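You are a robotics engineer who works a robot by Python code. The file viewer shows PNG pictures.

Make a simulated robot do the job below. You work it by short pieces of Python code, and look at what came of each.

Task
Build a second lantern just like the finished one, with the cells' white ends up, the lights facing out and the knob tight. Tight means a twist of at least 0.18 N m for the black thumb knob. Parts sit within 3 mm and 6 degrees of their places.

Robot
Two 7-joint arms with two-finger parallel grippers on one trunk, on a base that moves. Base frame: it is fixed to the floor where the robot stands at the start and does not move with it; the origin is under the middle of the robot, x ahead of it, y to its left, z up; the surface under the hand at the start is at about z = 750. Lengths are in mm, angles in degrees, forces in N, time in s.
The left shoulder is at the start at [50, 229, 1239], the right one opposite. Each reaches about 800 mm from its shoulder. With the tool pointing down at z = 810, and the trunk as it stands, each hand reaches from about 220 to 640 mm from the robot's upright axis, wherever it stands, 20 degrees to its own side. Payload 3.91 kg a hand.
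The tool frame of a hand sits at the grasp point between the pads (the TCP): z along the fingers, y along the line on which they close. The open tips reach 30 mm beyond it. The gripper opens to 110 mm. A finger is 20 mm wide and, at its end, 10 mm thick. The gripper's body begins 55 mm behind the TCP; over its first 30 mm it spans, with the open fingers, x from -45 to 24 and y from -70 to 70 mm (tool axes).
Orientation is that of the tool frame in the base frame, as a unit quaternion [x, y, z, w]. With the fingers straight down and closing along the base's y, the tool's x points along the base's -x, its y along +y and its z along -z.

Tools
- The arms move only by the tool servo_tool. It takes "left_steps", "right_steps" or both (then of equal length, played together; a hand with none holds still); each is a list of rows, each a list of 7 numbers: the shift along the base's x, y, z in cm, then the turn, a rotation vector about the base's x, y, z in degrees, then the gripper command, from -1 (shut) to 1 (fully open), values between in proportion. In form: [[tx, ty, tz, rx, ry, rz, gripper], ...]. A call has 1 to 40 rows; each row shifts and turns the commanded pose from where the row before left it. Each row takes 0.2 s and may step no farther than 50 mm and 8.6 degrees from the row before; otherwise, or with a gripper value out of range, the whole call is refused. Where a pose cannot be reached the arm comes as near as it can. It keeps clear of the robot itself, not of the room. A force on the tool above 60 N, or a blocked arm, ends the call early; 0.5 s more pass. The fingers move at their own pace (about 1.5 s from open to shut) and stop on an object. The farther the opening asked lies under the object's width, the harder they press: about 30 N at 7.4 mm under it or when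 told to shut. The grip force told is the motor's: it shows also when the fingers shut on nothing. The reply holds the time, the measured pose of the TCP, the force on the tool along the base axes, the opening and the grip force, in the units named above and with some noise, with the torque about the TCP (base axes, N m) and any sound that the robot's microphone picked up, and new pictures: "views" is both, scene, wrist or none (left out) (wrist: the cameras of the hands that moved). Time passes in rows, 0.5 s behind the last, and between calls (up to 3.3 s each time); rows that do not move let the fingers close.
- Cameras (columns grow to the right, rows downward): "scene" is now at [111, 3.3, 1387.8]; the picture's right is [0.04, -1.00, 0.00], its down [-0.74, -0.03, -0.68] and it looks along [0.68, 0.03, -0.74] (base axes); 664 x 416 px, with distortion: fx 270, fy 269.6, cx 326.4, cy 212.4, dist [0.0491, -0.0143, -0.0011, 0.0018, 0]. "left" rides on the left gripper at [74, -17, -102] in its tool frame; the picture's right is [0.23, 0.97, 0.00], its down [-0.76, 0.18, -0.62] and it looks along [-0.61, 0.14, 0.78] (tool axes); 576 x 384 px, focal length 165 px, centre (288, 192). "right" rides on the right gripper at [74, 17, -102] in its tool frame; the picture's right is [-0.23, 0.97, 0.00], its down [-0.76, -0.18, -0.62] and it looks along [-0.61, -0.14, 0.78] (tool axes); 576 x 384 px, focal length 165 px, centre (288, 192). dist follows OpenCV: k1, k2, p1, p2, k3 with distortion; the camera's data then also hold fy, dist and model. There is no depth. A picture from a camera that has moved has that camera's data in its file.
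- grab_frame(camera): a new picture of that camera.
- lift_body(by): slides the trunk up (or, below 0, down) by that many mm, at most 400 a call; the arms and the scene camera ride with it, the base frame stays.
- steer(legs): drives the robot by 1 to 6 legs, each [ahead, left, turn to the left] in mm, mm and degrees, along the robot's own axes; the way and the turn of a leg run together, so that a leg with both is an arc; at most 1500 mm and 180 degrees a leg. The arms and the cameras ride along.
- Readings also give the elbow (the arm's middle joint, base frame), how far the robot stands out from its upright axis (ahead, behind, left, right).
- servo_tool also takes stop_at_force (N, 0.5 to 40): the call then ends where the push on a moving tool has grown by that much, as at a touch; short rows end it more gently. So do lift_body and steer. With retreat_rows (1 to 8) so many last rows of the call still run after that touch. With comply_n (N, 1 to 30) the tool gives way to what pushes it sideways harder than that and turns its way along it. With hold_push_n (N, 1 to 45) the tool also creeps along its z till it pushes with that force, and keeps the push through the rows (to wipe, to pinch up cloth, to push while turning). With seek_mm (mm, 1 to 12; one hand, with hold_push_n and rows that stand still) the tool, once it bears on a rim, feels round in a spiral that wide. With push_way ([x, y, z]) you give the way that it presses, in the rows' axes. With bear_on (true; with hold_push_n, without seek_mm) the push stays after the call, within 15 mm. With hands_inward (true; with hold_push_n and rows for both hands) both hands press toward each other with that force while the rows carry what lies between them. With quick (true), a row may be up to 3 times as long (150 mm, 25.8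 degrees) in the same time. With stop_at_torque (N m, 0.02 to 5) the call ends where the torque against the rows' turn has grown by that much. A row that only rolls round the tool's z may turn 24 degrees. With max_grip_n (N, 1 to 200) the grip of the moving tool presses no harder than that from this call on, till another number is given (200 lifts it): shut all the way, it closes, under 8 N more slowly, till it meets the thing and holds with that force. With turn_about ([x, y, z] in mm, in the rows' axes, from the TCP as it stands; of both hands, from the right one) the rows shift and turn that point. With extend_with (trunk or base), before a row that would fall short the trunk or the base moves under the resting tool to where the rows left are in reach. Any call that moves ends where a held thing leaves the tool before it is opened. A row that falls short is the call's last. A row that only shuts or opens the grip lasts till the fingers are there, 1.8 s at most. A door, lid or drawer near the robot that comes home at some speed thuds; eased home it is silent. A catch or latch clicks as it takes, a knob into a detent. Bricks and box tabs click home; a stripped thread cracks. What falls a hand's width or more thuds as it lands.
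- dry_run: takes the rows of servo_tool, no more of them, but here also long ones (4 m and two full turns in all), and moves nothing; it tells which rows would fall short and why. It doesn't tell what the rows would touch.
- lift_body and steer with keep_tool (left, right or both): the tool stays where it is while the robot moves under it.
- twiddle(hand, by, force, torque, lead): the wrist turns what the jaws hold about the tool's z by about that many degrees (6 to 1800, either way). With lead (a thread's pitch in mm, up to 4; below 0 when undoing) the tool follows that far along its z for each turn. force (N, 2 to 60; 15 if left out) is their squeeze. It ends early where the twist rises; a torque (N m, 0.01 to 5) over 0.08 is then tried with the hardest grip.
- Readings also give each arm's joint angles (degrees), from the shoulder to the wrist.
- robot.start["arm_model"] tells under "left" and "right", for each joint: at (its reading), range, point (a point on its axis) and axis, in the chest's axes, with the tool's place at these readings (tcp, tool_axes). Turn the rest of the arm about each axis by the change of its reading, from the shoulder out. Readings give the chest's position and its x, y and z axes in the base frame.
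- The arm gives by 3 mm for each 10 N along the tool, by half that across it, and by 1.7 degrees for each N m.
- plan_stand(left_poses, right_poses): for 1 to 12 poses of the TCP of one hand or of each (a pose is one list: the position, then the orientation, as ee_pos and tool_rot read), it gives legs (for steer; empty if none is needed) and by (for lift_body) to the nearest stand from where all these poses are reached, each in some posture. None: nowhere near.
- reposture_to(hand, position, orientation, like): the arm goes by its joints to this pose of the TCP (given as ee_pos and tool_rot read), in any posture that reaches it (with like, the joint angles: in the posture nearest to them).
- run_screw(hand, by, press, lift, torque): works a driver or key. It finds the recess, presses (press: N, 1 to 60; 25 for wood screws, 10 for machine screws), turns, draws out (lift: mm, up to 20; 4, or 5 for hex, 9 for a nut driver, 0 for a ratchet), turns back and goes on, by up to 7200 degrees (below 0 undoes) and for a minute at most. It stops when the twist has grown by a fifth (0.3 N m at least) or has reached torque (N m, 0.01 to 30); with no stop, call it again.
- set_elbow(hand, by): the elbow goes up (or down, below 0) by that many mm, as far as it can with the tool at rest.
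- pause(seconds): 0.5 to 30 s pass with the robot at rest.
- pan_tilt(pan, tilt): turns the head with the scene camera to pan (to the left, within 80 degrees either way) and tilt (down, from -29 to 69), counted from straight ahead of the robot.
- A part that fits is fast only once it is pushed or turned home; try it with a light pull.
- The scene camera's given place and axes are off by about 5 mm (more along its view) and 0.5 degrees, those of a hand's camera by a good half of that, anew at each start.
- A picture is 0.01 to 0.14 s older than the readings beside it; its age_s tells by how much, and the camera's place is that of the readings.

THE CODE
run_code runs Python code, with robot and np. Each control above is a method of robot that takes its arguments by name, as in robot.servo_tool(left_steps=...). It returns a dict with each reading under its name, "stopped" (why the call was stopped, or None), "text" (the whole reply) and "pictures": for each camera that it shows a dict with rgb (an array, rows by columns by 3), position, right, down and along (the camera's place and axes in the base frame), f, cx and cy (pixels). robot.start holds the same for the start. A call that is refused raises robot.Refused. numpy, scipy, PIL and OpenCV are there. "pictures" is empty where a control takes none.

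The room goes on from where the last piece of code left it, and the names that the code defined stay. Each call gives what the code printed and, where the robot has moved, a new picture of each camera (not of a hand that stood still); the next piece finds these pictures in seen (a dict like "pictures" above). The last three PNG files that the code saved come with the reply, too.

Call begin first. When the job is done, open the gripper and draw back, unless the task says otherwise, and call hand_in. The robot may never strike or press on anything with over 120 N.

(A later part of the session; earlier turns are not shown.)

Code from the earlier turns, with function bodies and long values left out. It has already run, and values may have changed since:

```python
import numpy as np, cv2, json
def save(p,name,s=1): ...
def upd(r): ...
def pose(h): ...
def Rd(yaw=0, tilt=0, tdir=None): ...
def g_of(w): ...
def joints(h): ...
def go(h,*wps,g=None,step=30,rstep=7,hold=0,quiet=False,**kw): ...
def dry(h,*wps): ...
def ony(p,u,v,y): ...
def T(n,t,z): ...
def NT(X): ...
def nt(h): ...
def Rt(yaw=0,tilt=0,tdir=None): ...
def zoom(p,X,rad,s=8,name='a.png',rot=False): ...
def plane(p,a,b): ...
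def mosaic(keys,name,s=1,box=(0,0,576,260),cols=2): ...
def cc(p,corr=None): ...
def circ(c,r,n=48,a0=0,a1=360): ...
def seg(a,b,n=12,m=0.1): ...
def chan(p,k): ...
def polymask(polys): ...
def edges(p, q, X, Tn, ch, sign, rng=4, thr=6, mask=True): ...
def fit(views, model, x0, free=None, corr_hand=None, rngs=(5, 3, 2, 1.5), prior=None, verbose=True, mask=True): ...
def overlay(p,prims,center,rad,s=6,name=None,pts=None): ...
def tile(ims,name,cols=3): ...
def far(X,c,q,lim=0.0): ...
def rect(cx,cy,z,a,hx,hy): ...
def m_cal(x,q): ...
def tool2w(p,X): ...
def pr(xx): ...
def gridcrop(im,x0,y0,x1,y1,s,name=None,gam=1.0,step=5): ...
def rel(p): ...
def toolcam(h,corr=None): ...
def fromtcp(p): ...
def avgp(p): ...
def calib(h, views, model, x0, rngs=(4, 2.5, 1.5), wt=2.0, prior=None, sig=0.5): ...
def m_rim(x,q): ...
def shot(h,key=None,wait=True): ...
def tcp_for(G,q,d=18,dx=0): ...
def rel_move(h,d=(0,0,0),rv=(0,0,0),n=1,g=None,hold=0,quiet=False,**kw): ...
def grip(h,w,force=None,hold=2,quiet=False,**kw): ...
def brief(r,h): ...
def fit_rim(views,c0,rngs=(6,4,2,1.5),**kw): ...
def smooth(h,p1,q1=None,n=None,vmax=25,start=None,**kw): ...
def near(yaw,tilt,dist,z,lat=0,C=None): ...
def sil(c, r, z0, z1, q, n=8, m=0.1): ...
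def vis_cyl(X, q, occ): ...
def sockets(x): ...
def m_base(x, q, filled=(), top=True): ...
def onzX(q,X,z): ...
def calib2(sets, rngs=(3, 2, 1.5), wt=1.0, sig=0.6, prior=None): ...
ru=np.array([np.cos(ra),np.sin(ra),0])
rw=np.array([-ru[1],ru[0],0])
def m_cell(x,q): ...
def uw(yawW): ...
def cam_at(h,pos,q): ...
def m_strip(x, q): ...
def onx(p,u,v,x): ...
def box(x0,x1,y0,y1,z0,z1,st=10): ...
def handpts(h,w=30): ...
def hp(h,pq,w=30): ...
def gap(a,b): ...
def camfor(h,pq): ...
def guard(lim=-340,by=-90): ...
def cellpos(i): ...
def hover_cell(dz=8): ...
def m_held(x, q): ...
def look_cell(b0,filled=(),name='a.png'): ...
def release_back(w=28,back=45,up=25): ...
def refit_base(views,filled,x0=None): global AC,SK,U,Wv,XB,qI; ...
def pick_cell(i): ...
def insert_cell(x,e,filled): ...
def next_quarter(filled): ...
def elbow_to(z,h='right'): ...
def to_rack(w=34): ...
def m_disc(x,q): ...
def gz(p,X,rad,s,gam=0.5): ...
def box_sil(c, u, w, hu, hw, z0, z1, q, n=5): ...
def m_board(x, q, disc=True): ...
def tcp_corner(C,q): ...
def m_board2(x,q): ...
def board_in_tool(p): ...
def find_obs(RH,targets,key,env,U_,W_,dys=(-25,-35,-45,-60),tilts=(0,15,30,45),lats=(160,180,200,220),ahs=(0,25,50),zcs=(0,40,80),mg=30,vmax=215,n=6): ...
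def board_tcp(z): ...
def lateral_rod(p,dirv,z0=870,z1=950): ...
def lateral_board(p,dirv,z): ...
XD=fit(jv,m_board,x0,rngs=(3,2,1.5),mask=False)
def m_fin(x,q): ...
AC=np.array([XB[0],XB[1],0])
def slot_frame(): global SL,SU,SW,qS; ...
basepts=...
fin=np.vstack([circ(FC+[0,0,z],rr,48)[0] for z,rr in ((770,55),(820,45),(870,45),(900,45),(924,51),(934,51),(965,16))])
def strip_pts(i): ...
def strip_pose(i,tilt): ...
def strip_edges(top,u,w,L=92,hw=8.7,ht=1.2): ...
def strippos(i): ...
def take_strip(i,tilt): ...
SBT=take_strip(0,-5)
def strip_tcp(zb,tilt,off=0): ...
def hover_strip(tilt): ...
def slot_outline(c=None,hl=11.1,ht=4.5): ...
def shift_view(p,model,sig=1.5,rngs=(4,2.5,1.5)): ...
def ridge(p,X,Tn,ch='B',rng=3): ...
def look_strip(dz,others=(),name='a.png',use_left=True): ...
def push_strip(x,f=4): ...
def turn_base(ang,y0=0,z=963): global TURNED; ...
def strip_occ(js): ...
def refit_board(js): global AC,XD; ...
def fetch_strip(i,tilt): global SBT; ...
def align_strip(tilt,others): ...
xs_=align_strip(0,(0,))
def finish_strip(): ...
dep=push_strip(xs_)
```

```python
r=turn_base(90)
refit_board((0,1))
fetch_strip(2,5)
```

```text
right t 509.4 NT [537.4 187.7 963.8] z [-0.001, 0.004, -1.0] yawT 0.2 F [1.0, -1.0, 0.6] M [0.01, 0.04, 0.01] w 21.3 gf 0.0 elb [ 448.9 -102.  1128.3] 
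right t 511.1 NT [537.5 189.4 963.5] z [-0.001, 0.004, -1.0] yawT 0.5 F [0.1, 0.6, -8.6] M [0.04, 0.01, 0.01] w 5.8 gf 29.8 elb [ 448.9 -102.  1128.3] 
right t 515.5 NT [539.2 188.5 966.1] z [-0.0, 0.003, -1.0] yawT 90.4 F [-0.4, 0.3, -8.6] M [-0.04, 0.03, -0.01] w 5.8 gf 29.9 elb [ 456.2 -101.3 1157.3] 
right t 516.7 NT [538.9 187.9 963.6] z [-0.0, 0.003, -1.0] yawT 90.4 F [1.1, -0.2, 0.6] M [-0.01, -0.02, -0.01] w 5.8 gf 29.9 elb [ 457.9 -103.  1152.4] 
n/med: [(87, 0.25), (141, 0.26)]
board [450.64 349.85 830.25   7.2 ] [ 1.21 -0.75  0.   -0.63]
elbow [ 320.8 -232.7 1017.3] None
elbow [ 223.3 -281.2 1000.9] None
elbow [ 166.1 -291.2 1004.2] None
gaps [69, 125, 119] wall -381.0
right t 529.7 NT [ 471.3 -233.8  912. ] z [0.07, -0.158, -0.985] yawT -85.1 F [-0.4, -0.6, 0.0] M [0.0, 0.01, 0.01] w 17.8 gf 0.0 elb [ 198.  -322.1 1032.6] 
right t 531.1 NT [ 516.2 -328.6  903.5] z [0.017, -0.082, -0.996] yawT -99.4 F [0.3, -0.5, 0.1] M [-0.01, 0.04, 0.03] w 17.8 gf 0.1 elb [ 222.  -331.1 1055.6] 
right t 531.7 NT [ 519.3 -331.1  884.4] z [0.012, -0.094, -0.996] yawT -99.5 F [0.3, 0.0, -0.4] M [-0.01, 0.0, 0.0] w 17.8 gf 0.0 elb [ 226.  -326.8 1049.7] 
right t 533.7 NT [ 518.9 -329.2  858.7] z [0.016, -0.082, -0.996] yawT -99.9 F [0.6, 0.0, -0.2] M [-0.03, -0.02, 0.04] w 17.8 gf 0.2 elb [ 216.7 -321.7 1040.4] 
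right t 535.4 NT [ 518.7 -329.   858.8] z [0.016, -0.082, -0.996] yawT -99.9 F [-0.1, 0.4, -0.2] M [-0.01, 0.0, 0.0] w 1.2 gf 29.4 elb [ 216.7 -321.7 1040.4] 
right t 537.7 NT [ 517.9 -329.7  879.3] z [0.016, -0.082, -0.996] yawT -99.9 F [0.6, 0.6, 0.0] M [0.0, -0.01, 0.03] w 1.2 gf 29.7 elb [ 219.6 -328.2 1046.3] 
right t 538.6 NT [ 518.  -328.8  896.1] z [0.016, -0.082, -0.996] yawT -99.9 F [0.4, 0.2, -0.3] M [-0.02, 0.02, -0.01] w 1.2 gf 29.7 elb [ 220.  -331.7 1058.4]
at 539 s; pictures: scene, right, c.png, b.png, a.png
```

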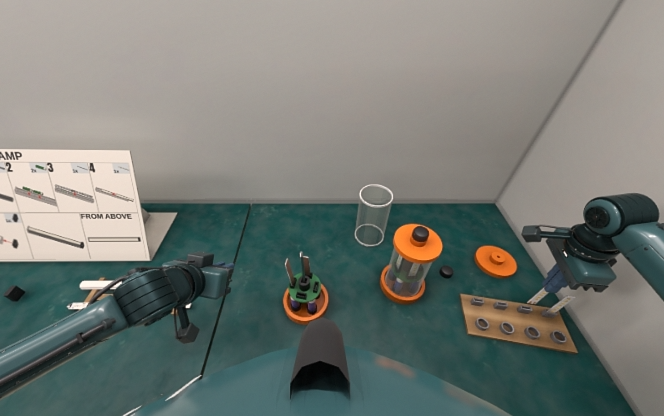

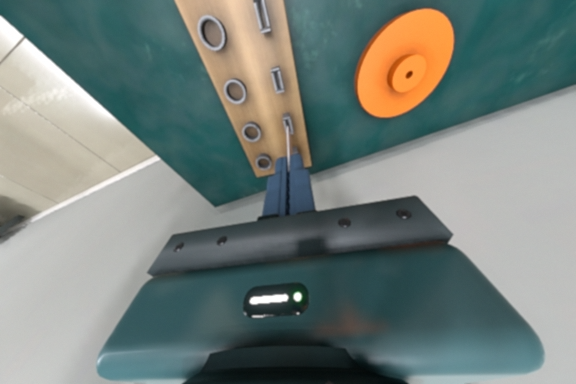

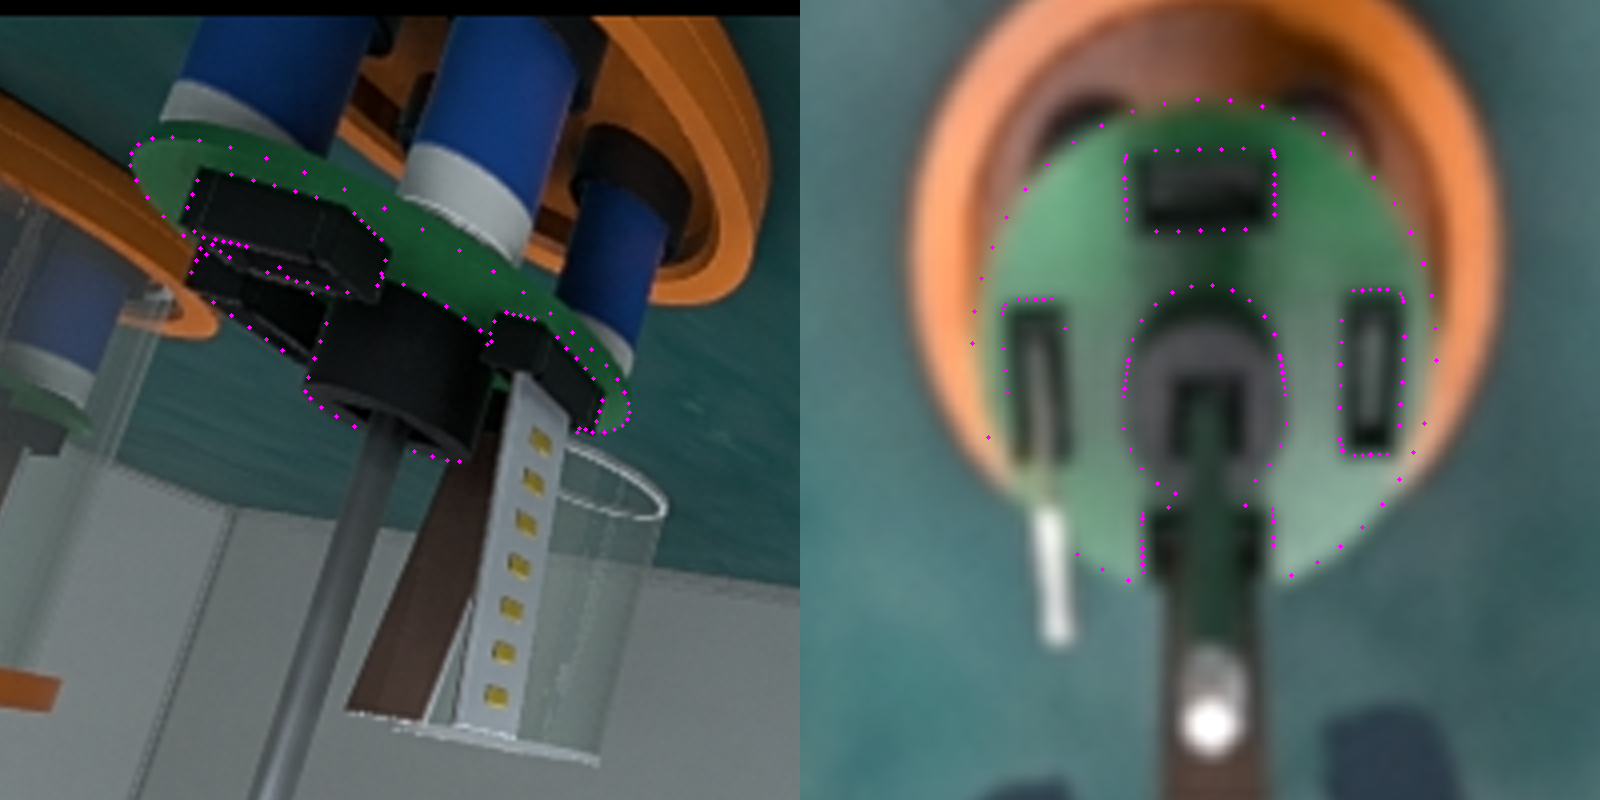

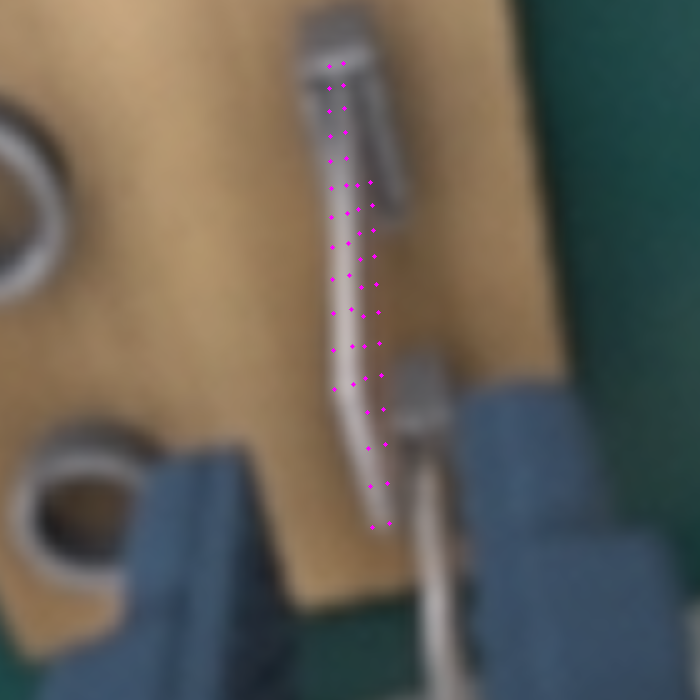

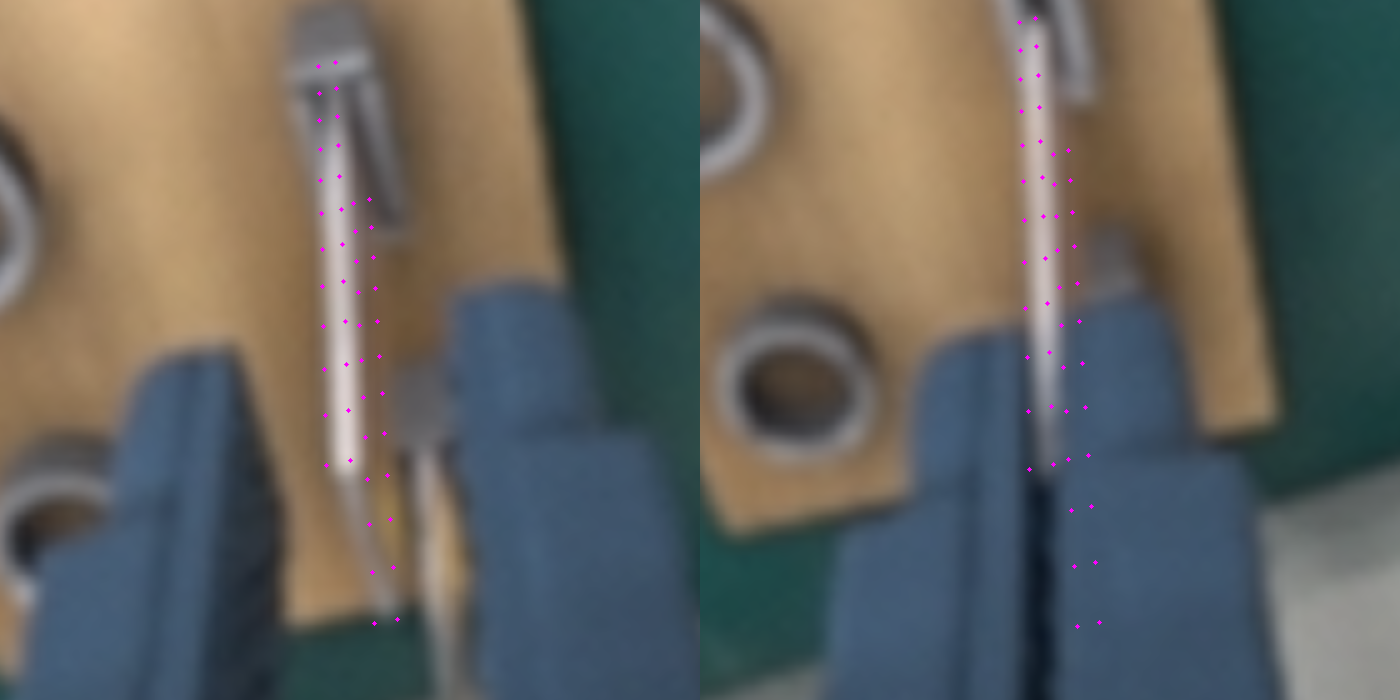

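```python
r=go('right',(T(490,-290,900),None))
xs_=align_strip(5,(0,1))
```

```text
right t 540.0 NT [ 489.8 -290.2  901.1] z [0.019, -0.085, -0.996] yawT -99.9 F [0.1, -0.3, 0.5] M [0.01, 0.0, -0.02] w 1.2 gf 30.4 elb [ 197.1 -331.5 1048.1] 
right t 547.4 NT [531.7 160.4 950.6] z [0.091, 0.012, -0.996] yawT -11.5 F [0.0, 0.4, 0.3] M [0.01, 0.01, 0.03] w 1.2 gf 29.8 elb [ 446.3 -126.9 1125.4] 
n/med: [(38, 0.04)]
shifts [-0.2  -0.28 -0.15] [-1.19  0.53 -0.74] strip bottom: along 2.23 radial(in) -1.96 z 9.50 hw 7.85 lean -1.10 0.32
n/med: [(40, 0.04)]
shifts [ 0.26 -0.53 -0.42] [-0.16  1.01  0.27] strip bottom: along -0.21 radial(in) 0.42 z 5.99 hw 7.86 lean -0.60 -0.21
at 549 s; pictures: scene, right, b.png, a.png
```

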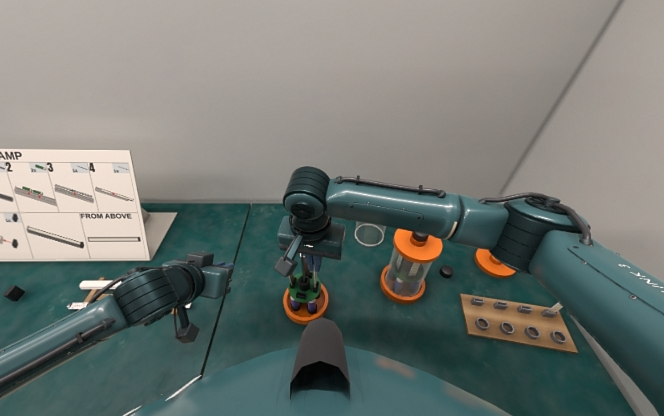

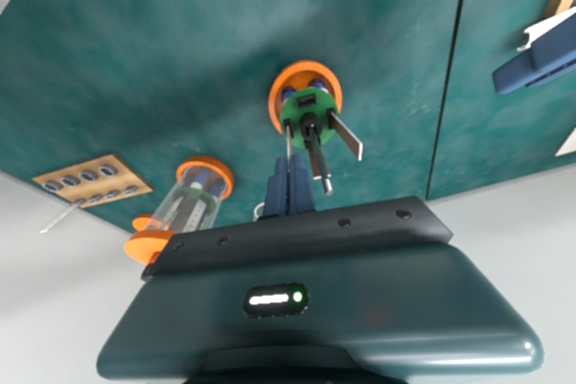

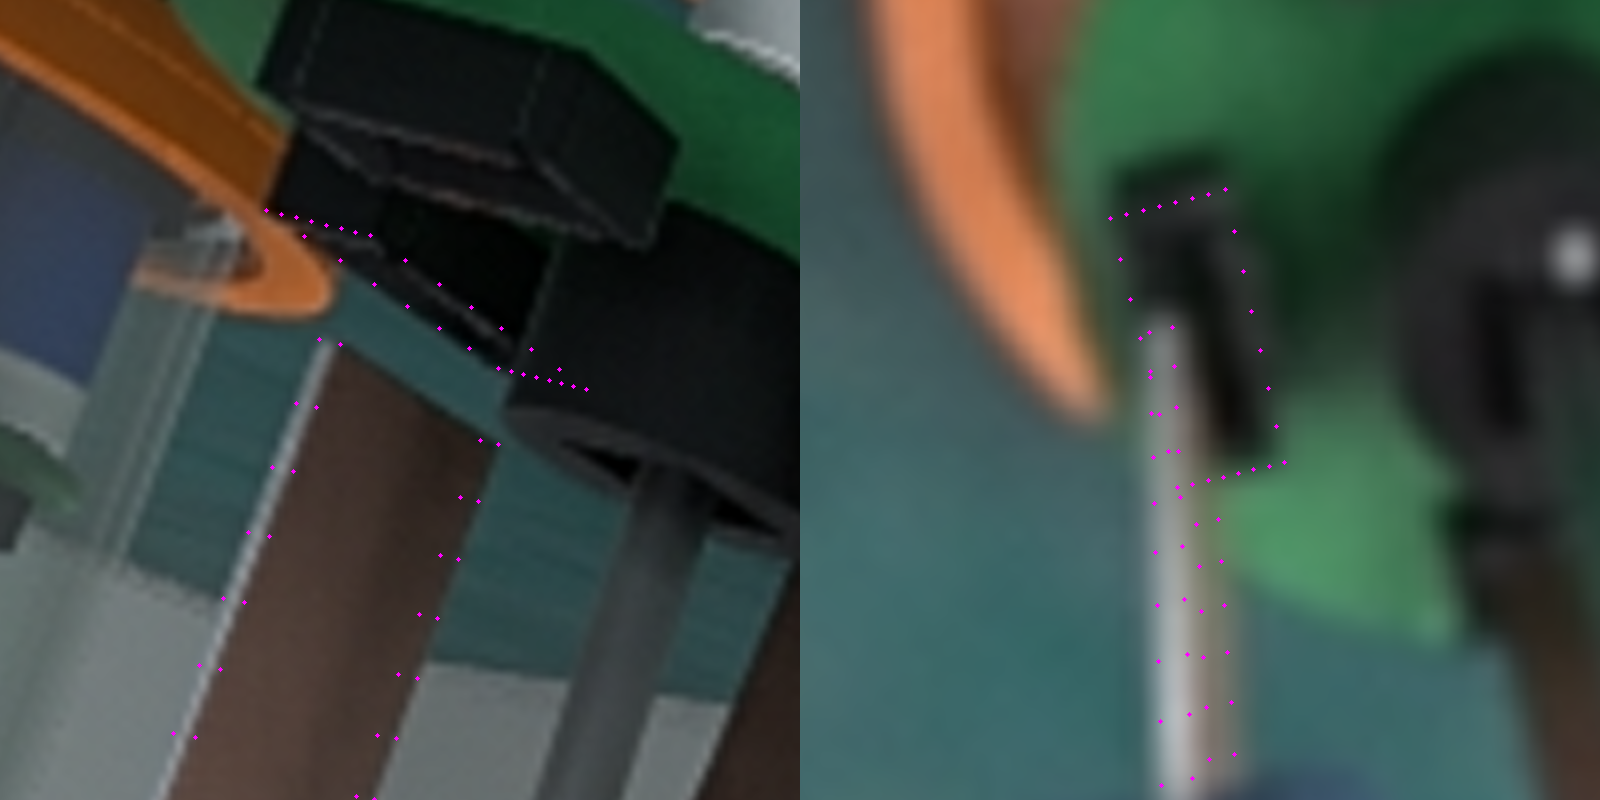

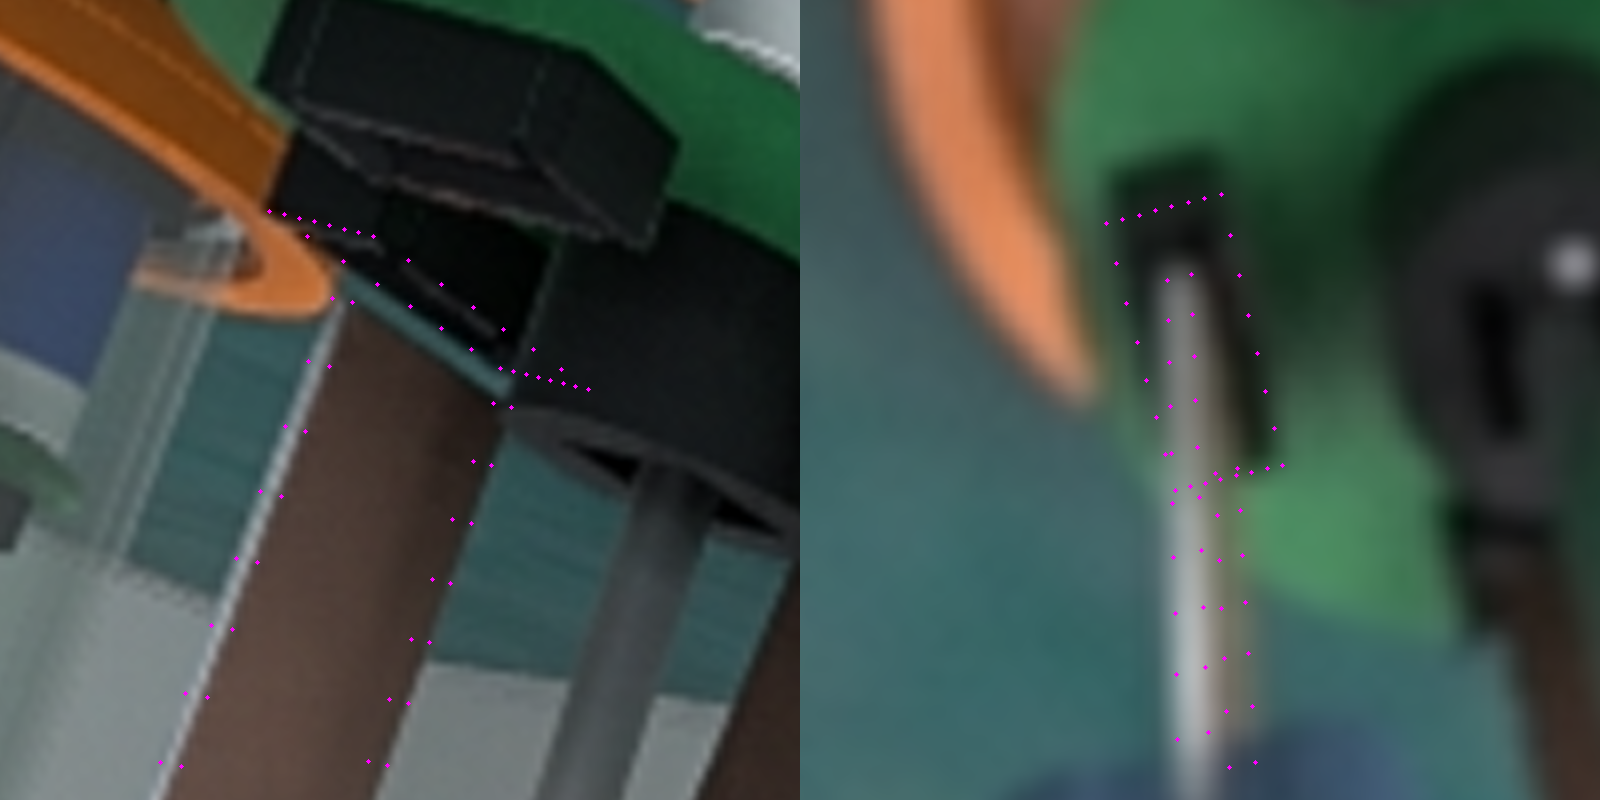

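```python
dep=push_strip(xs_); assert dep>8
r=rel_move('right',(0,0,-6),n=10,stop_at_force=9)
ims=[]
def snap(): 
    p=shot('left',wait=False); ims.append(overlay(p,strip_edges(SL+[0,0,79],SW,SU,79,7.8,0.9),SL+[0,0,40],75,3))
snap()
r=grip('right',5,hold=2); snap()
r=grip('right',9,hold=2); snap()
r=rel_move('right',(0,0,30),n=6,stop_at_force=3,quiet=True); snap()
r=rel_move('right',(0,0,45),n=3); snap()
r=upd(robot.pause(seconds=2)); snap()
tile(ims,'a.png',3)
```

```text
right t 554.2 NT [529.1 161.  930.7] z [0.091, 0.012, -0.996] yawT -11.5 F [0.0, 0.6, 0.8] M [0.02, -0.01, -0.02] w 1.2 gf 30.1 elb [ 442.4 -127.8 1114. ] STOP stopped in row 21 (right hand): the force on the tool changed by as much as was asked; the commanded pose now lies on the row's line, as far along as the tool got
right t 554.7 NT [529.1 161.  930.7] z [0.091, 0.012, -0.996] yawT -11.5 F [0.2, -0.6, 1.5] M [0.01, 0.0, 0.01] w 1.2 gf 29.3 elb [ 442.4 -127.8 1114. ] 
depth in slot 12.412953043751145
right t 557.3 NT [528.8 161.3 930.7] z [0.091, 0.012, -0.996] yawT -11.5 F [-0.6, 0.3, 2.3] M [-0.04, 0.01, -0.03] w 1.2 gf 30.2 elb [ 441.7 -129.3 1115. ] STOP stopped in row 10 (right hand): the force on the tool changed by as much as was asked; the commanded pose now lies on the row's line, as far along as the tool got
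right t 558.0 NT [530.8 161.4 930.2] z [0.091, 0.012, -0.996] yawT -11.5 F [0.8, 0.4, 0.1] M [-0.03, 0.0, -0.01] w 4.4 gf 0.1 elb [ 441.7 -129.3 1115. ] 
right t 559.1 NT [530.9 161.5 930.3] z [0.091, 0.012, -0.996] yawT -11.5 F [-0.2, 0.4, 0.4] M [0.02, 0.0, 0.03] w 8.9 gf 0.0 elb [ 441.7 -129.3 1115. ] 
right t 561.8 NT [ 529.7  161.9 1004.7] z [0.091, 0.012, -0.996] yawT -11.5 F [-0.2, 0.2, -0.8] M [0.0, -0.02, -0.03] w 8.9 gf 0.0 elb [ 454.7 -123.4 1142.7]
at 564 s; pictures: scene, right, b.png, a.png
```

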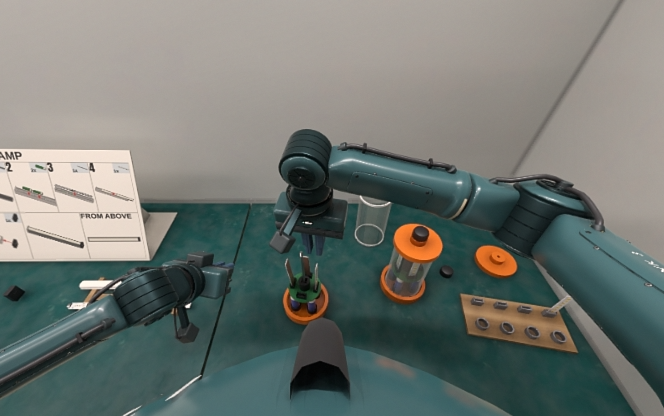

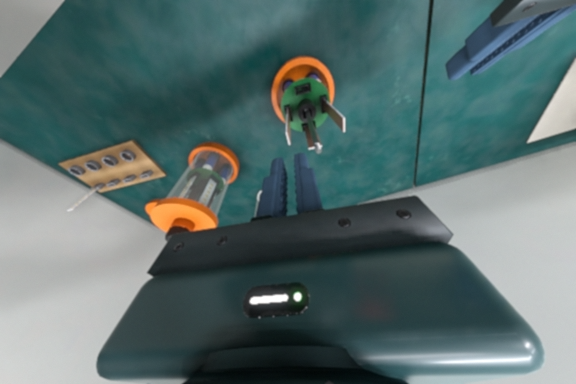

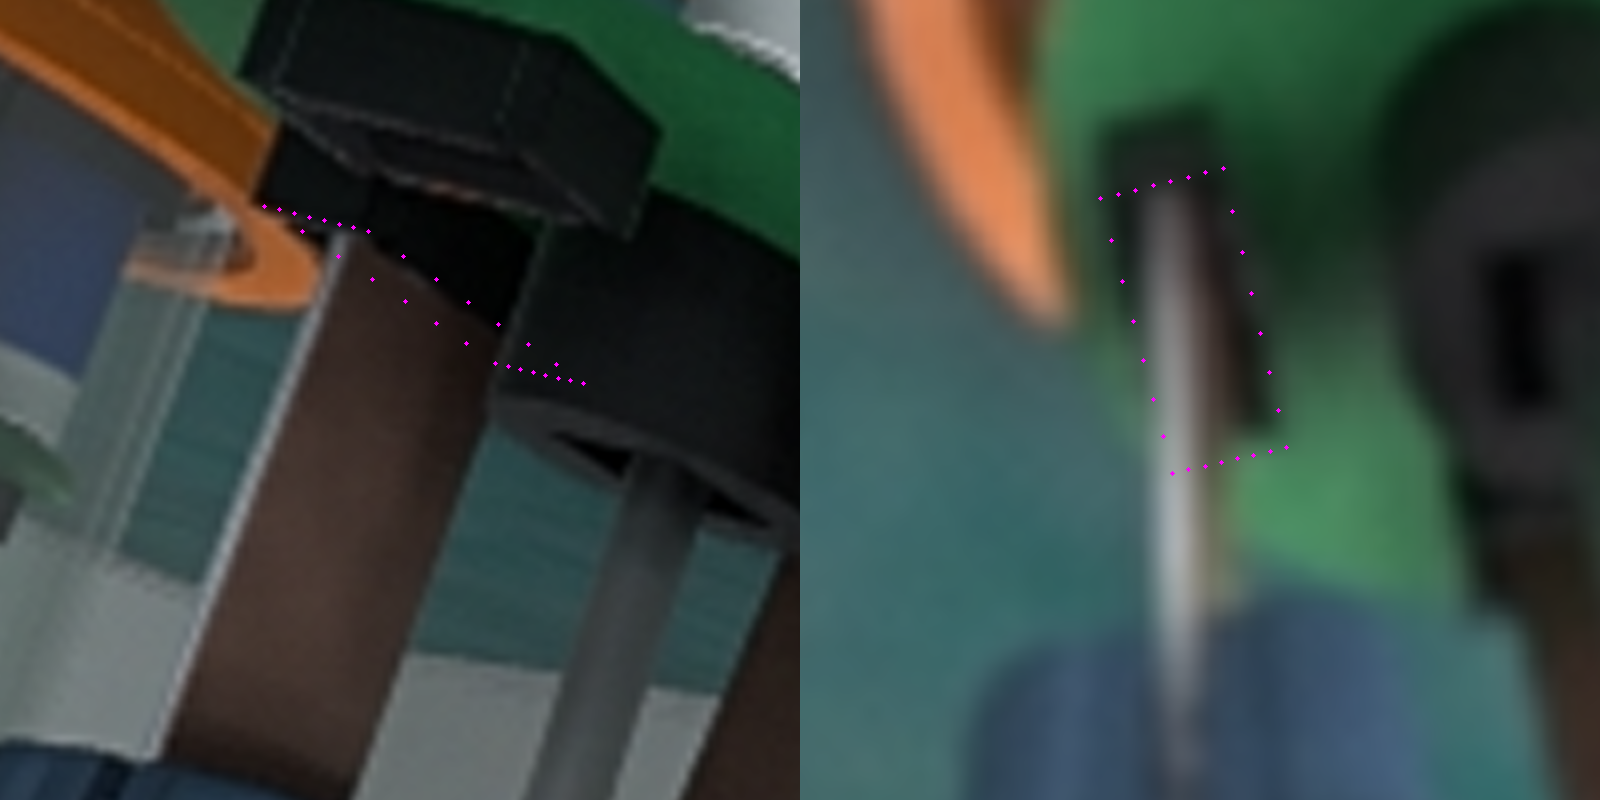

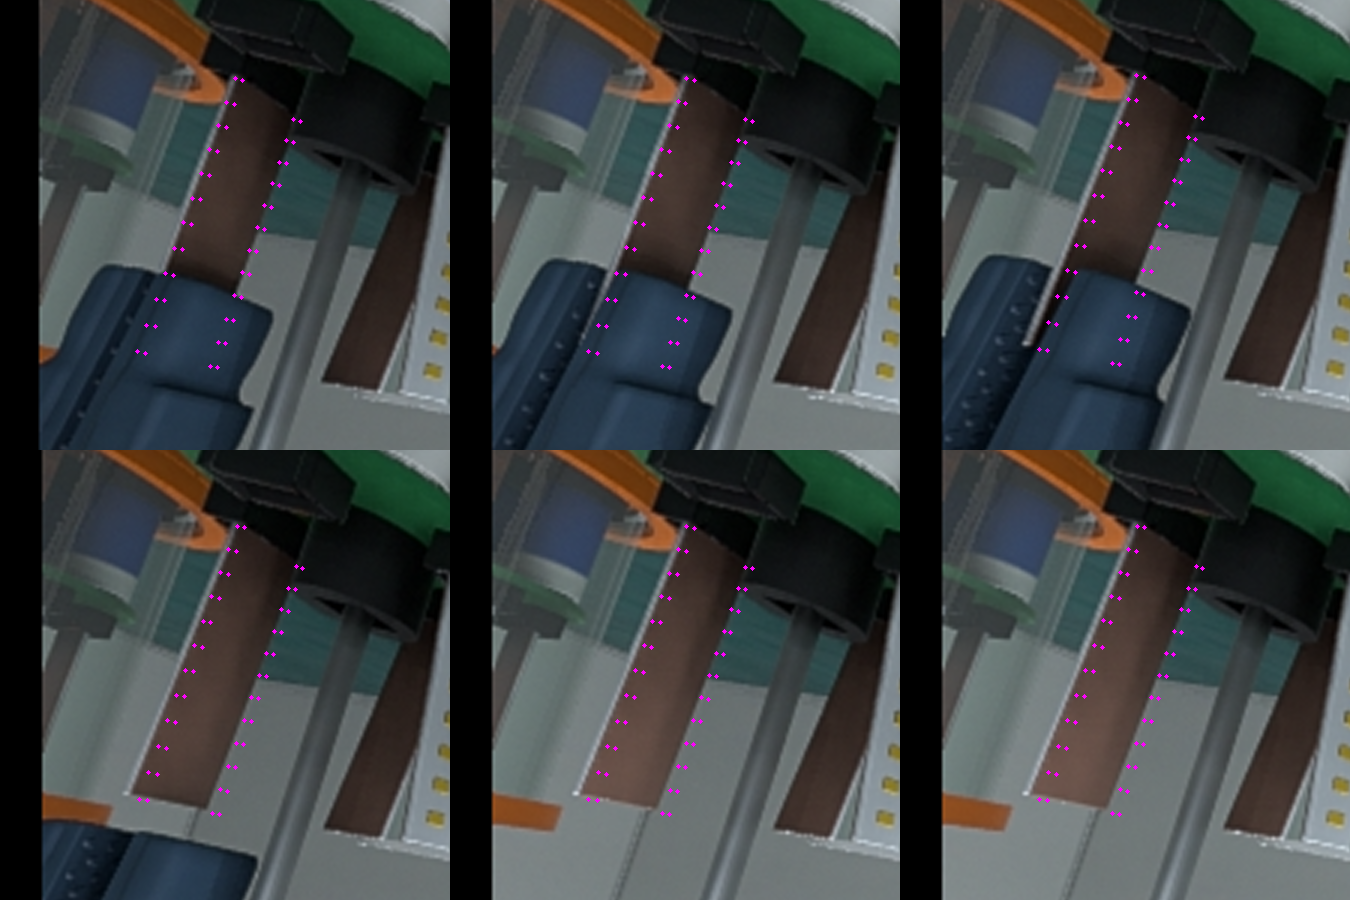

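```python
r=turn_base(90)
refit_board((0,1,2))
qS=Rd(XD[3],22)
RH=np.vstack([hp('right',(tcp_for(SL+[0,0,82+dz],qS,20),qS),10) for dz in (-11,10,40,80)]+[hp('right',(tcp_for(SL+[0,0,105]-SU*70-SW*15,qS,20),qS),10)])
best=find_obs(RH,[SL-SU*25,SL+SU*25,SL+[0,0,40],AC+[0,0,830]+SW*40,AC+[0,0,830]+SU*40],SL,basepts,SU,SW,dys=(-10,-20,-30,-45),tilts=(30,45),lats=(205,220),ahs=(-85,),zcs=(80,95,110),mg=25)
```

```text
right t 566.9 NT [540.4 186.6 961.9] z [0.0, 0.0, -1.0] yawT -0.2 F [-0.7, 0.1, 0.5] M [0.0, -0.02, 0.02] w 22.0 gf 0.1 elb [ 453.6 -103.2 1133.5] 
right t 568.9 NT [538.4 186.9 964.1] z [0.0, 0.0, -1.0] yawT -0.2 F [0.0, -0.6, -10.5] M [0.0, -0.02, 0.0] w 5.5 gf 29.9 elb [ 453.4 -100.9 1132.5] 
right t 573.1 NT [539.9 186.2 965.9] z [-0.006, 0.002, -1.0] yawT 89.6 F [0.7, 0.2, -10.2] M [0.0, -0.02, 0.02] w 5.5 gf 29.6 elb [ 461.9 -105.5 1156.3] 
right t 574.4 NT [538.6 186.9 963.3] z [-0.003, -0.0, -1.0] yawT 89.6 F [-2.5, 0.4, -2.6] M [-0.05, -0.05, -0.03] w 5.5 gf 30.2 elb [ 458.4 -104.  1155.8] 
n/med: [(70, 0.29), (134, 0.27)]
board [451.54 347.46 830.25   7.27] [ 0.91 -2.38  0.    0.07]
(2.05, -20, 45, 220, -85, 95, 62, [[16.0, 30.0], [106.0, 85.0], [54.0, 106.0], [135.0, 47.0], [146.0, 86.0]])
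(2.05, -20, 45, 220, -85, 110, 62, [[24.0, 11.0], [110.0, 71.0], [60.0, 89.0], [140.0, 30.0], [150.0, 73.0]])
(2.02, -20, 45, 205, -85, 80, 50, [[23.0, 48.0], [113.0, 99.0], [61.0, 124.0], [145.0, 64.0], [154.0, 100.0]])
(2.02, -20, 45, 205, -85, 95, 47, [[31.0, 28.0], [118.0, 85.0], [67.0, 106.0], [151.0, 46.0], [158.0, 86.0]])
(1.71, -20, 30, 220, -85, 80, 64, [[24.0, 111.0], [102.0, 151.0], [39.0, 174.0], [136.0, 123.0], [142.0, 151.0]])
(1.67, -20, 30, 205, -85, 80, 49, [[38.0, 111.0], [113.0, 151.0], [53.0, 175.0], [150.0, 122.0], [153.0, 151.0]])
at 577 s; pictures: scene, right, c.png
```

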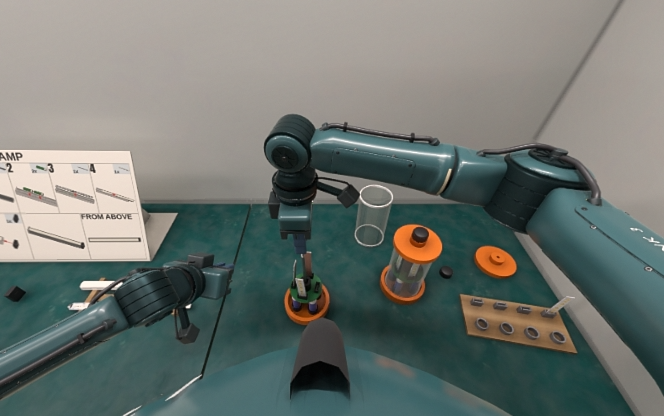

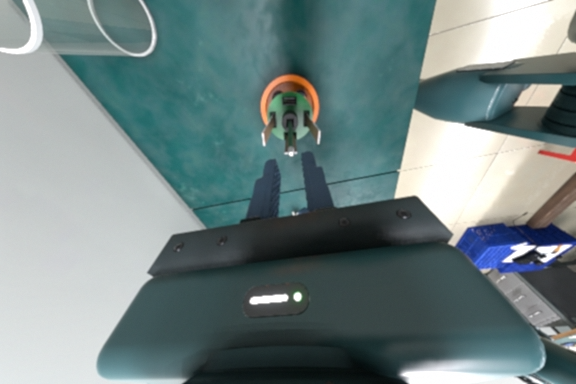

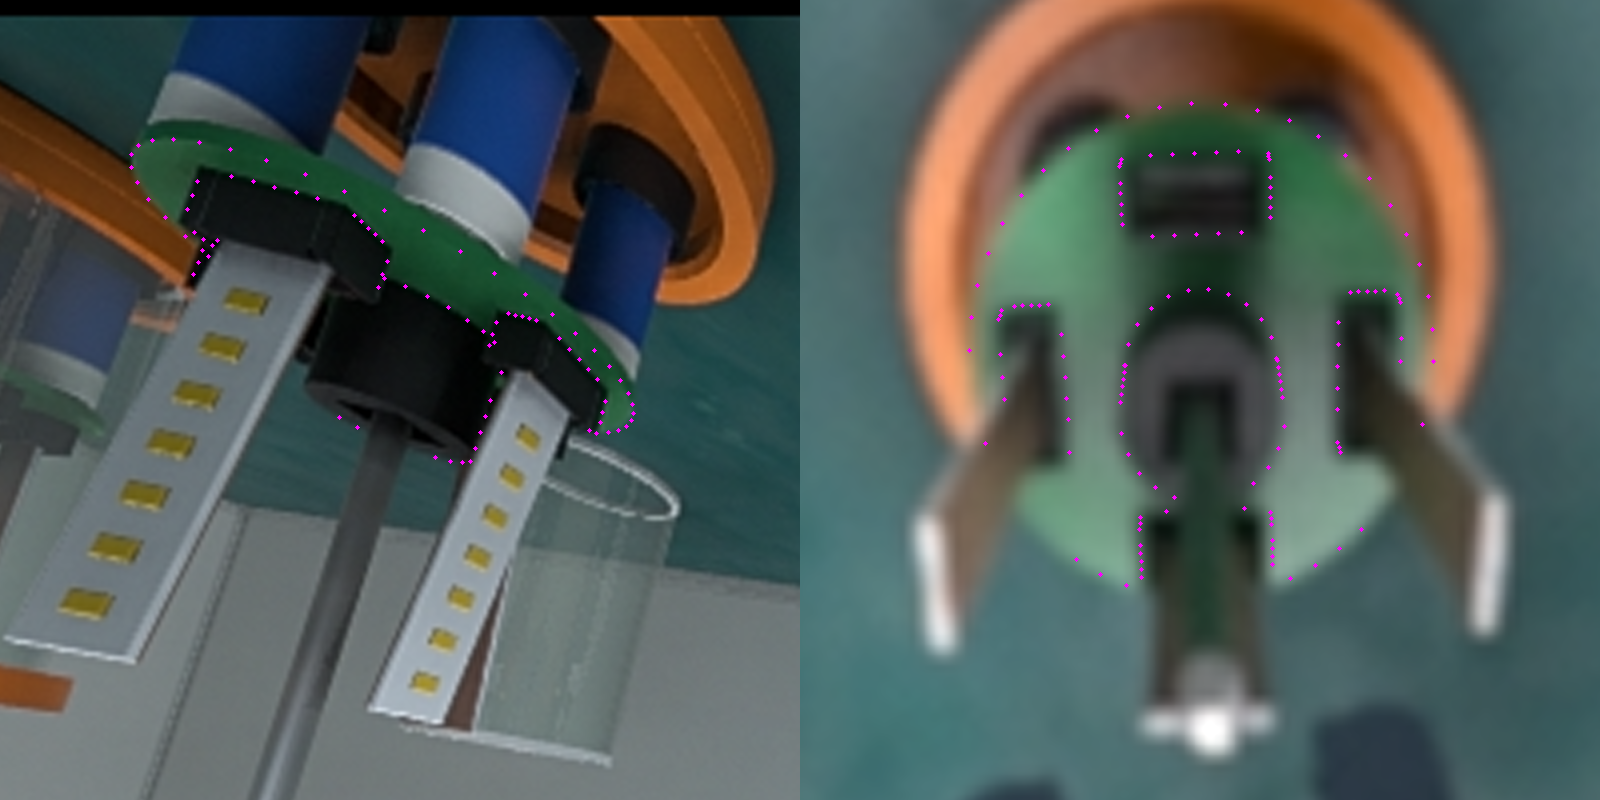

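```python
OB4=cam_at('left',SL+SW*220-SU*85+[0,0,100],Rd(XD[3]-20,45))
r=go('left',OB4)
pl=shot('left'); overlay(pl,slot_outline()+strip_edges(SL+[0,0,79],SW,SU,79,7.8,0.9),SL+[0,0,25],75,5,'c.png')
fetch_strip(3,23)
```

```text
left t 578.2 NT [609.2 343.1 920.6] z [0.689, -0.157, -0.708] yawT -31.6 F [-0.2, 0.0, -0.5] M [0.01, 0.01, -0.02] w 10.7 gf 0.1 elb [ 269.7  609.4 1073.7] 
elbow [ 315.8 -233.6 1010.4] None
elbow [ 223.  -284.9 1003.1] None
elbow [ 170.3 -296.1 1008.1] None
gaps [50, 134, 129] wall -405.8
right t 589.6 NT [ 471.  -235.1  909.6] z [0.153, -0.359, -0.921] yawT -85.4 F [-0.1, -0.1, 0.6] M [0.03, 0.02, 0.02] w 17.5 gf 0.1 elb [ 204.4 -293.6 1010.6] 
right t 591.5 NT [ 509.  -375.6  902.1] z [0.064, -0.383, -0.922] yawT -99.2 F [-0.6, -0.1, -0.2] M [0.03, -0.02, 0.03] w 17.5 gf 0.0 elb [ 225.1 -317.1 1036.8] 
right t 592.0 NT [ 512.2 -373.   881.6] z [0.061, -0.393, -0.918] yawT -99.8 F [0.4, 0.1, 0.2] M [-0.03, -0.02, 0.04] w 17.5 gf 0.0 elb [ 225.9 -314.2 1030.1] 
right t 593.9 NT [ 509.2 -373.8  859.9] z [0.058, -0.385, -0.921] yawT -99.7 F [0.0, 0.2, -0.4] M [-0.02, 0.01, 0.0] w 17.5 gf 0.1 elb [ 222.  -306.8 1024.2] 
right t 595.6 NT [ 509.4 -373.8  860. ] z [0.062, -0.383, -0.922] yawT -99.6 F [1.3, 0.1, 0.0] M [-0.02, -0.06, -0.02] w 1.2 gf 29.5 elb [ 222.  -306.8 1024.2] 
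right t 598.0 NT [ 512.  -376.   878.4] z [0.061, -0.382, -0.922] yawT -99.6 F [0.3, 0.2, 0.3] M [-0.02, 0.01, -0.03] w 1.2 gf 30.1 elb [ 220.7 -308.6 1029.6] 
right t 598.7 NT [ 510.9 -375.3  897. ] z [0.06, -0.382, -0.922] yawT -99.7 F [-0.3, -0.2, 0.3] M [-0.03, -0.01, -0.01] w 1.2 gf 30.2 elb [ 227.1 -316.5 1034.5]
at 599 s; pictures: scene, right, left, c.png, b.png, a.png
```

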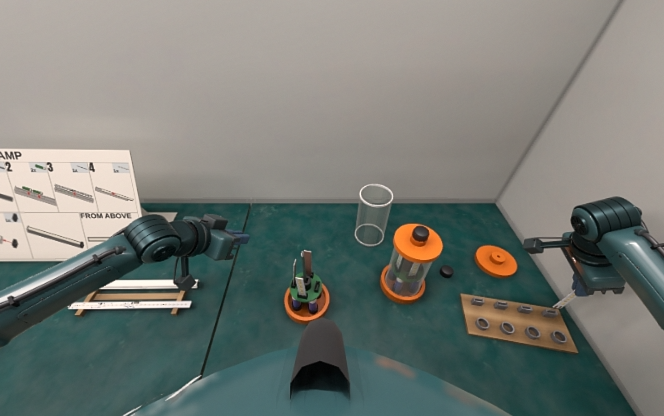

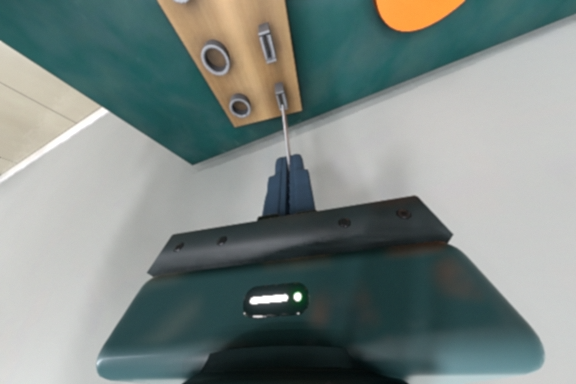

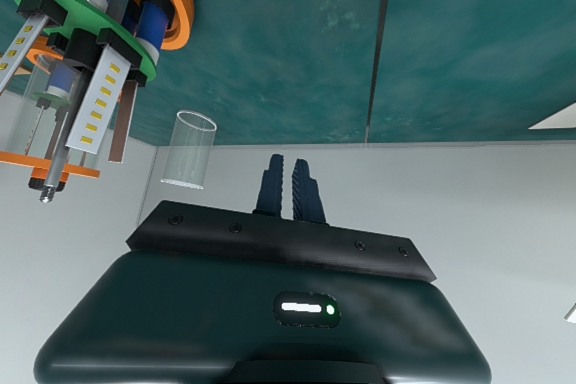

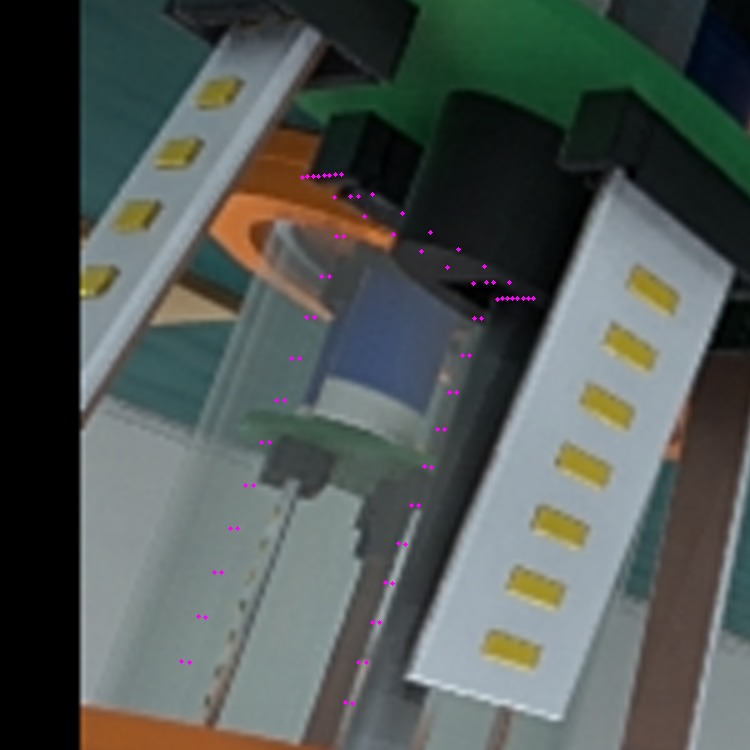

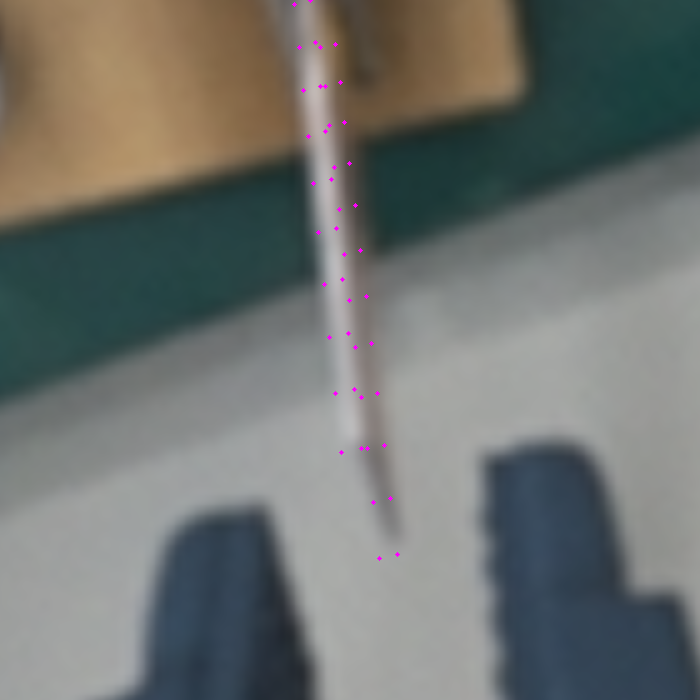

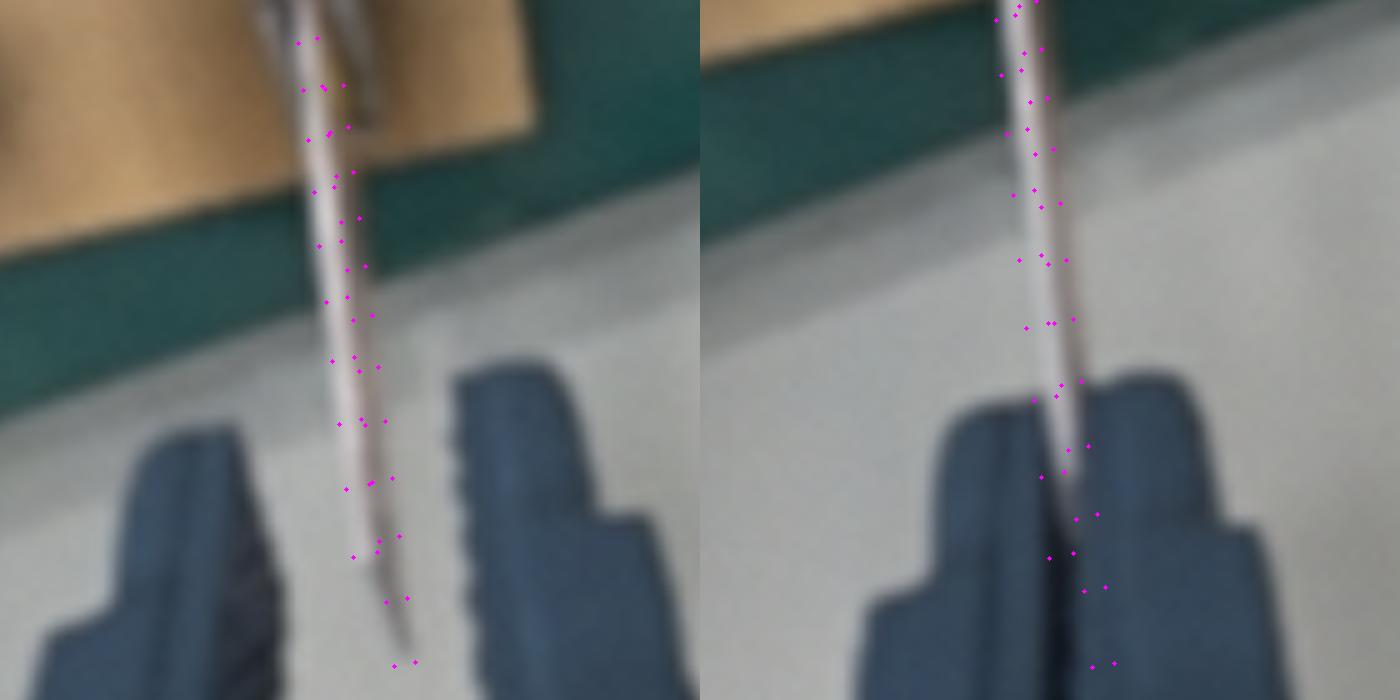

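```python
r=go('right',(T(490,-300,900),None))
r=hover_strip(23); assert not r['stopped']
xs_=look_strip(8,(0,1,2))
```

```text
right t 600.2 NT [ 488.9 -299.6  901.3] z [0.064, -0.386, -0.92] yawT -99.8 F [-0.4, -0.2, 0.2] M [-0.02, 0.02, -0.04] w 1.2 gf 30.6 elb [ 215.8 -298.3 1015.7] 
right t 607.6 NT [524.2 162.2 950.7] z [0.389, 0.061, -0.919] yawT -11.0 F [0.7, 0.1, -0.4] M [0.01, -0.02, 0.0] w 1.2 gf 29.4 elb [ 442.5 -126.2 1117.1] 
n/med: [(34, 0.09)]
shifts [-0.09  1.3  -0.14] [-0.69  1.36 -0.26] strip bottom: along -0.79 radial(in) 1.72 z 7.04 hw 7.61 lean -0.28 -1.24
at 608 s; pictures: scene, right, a.png
```

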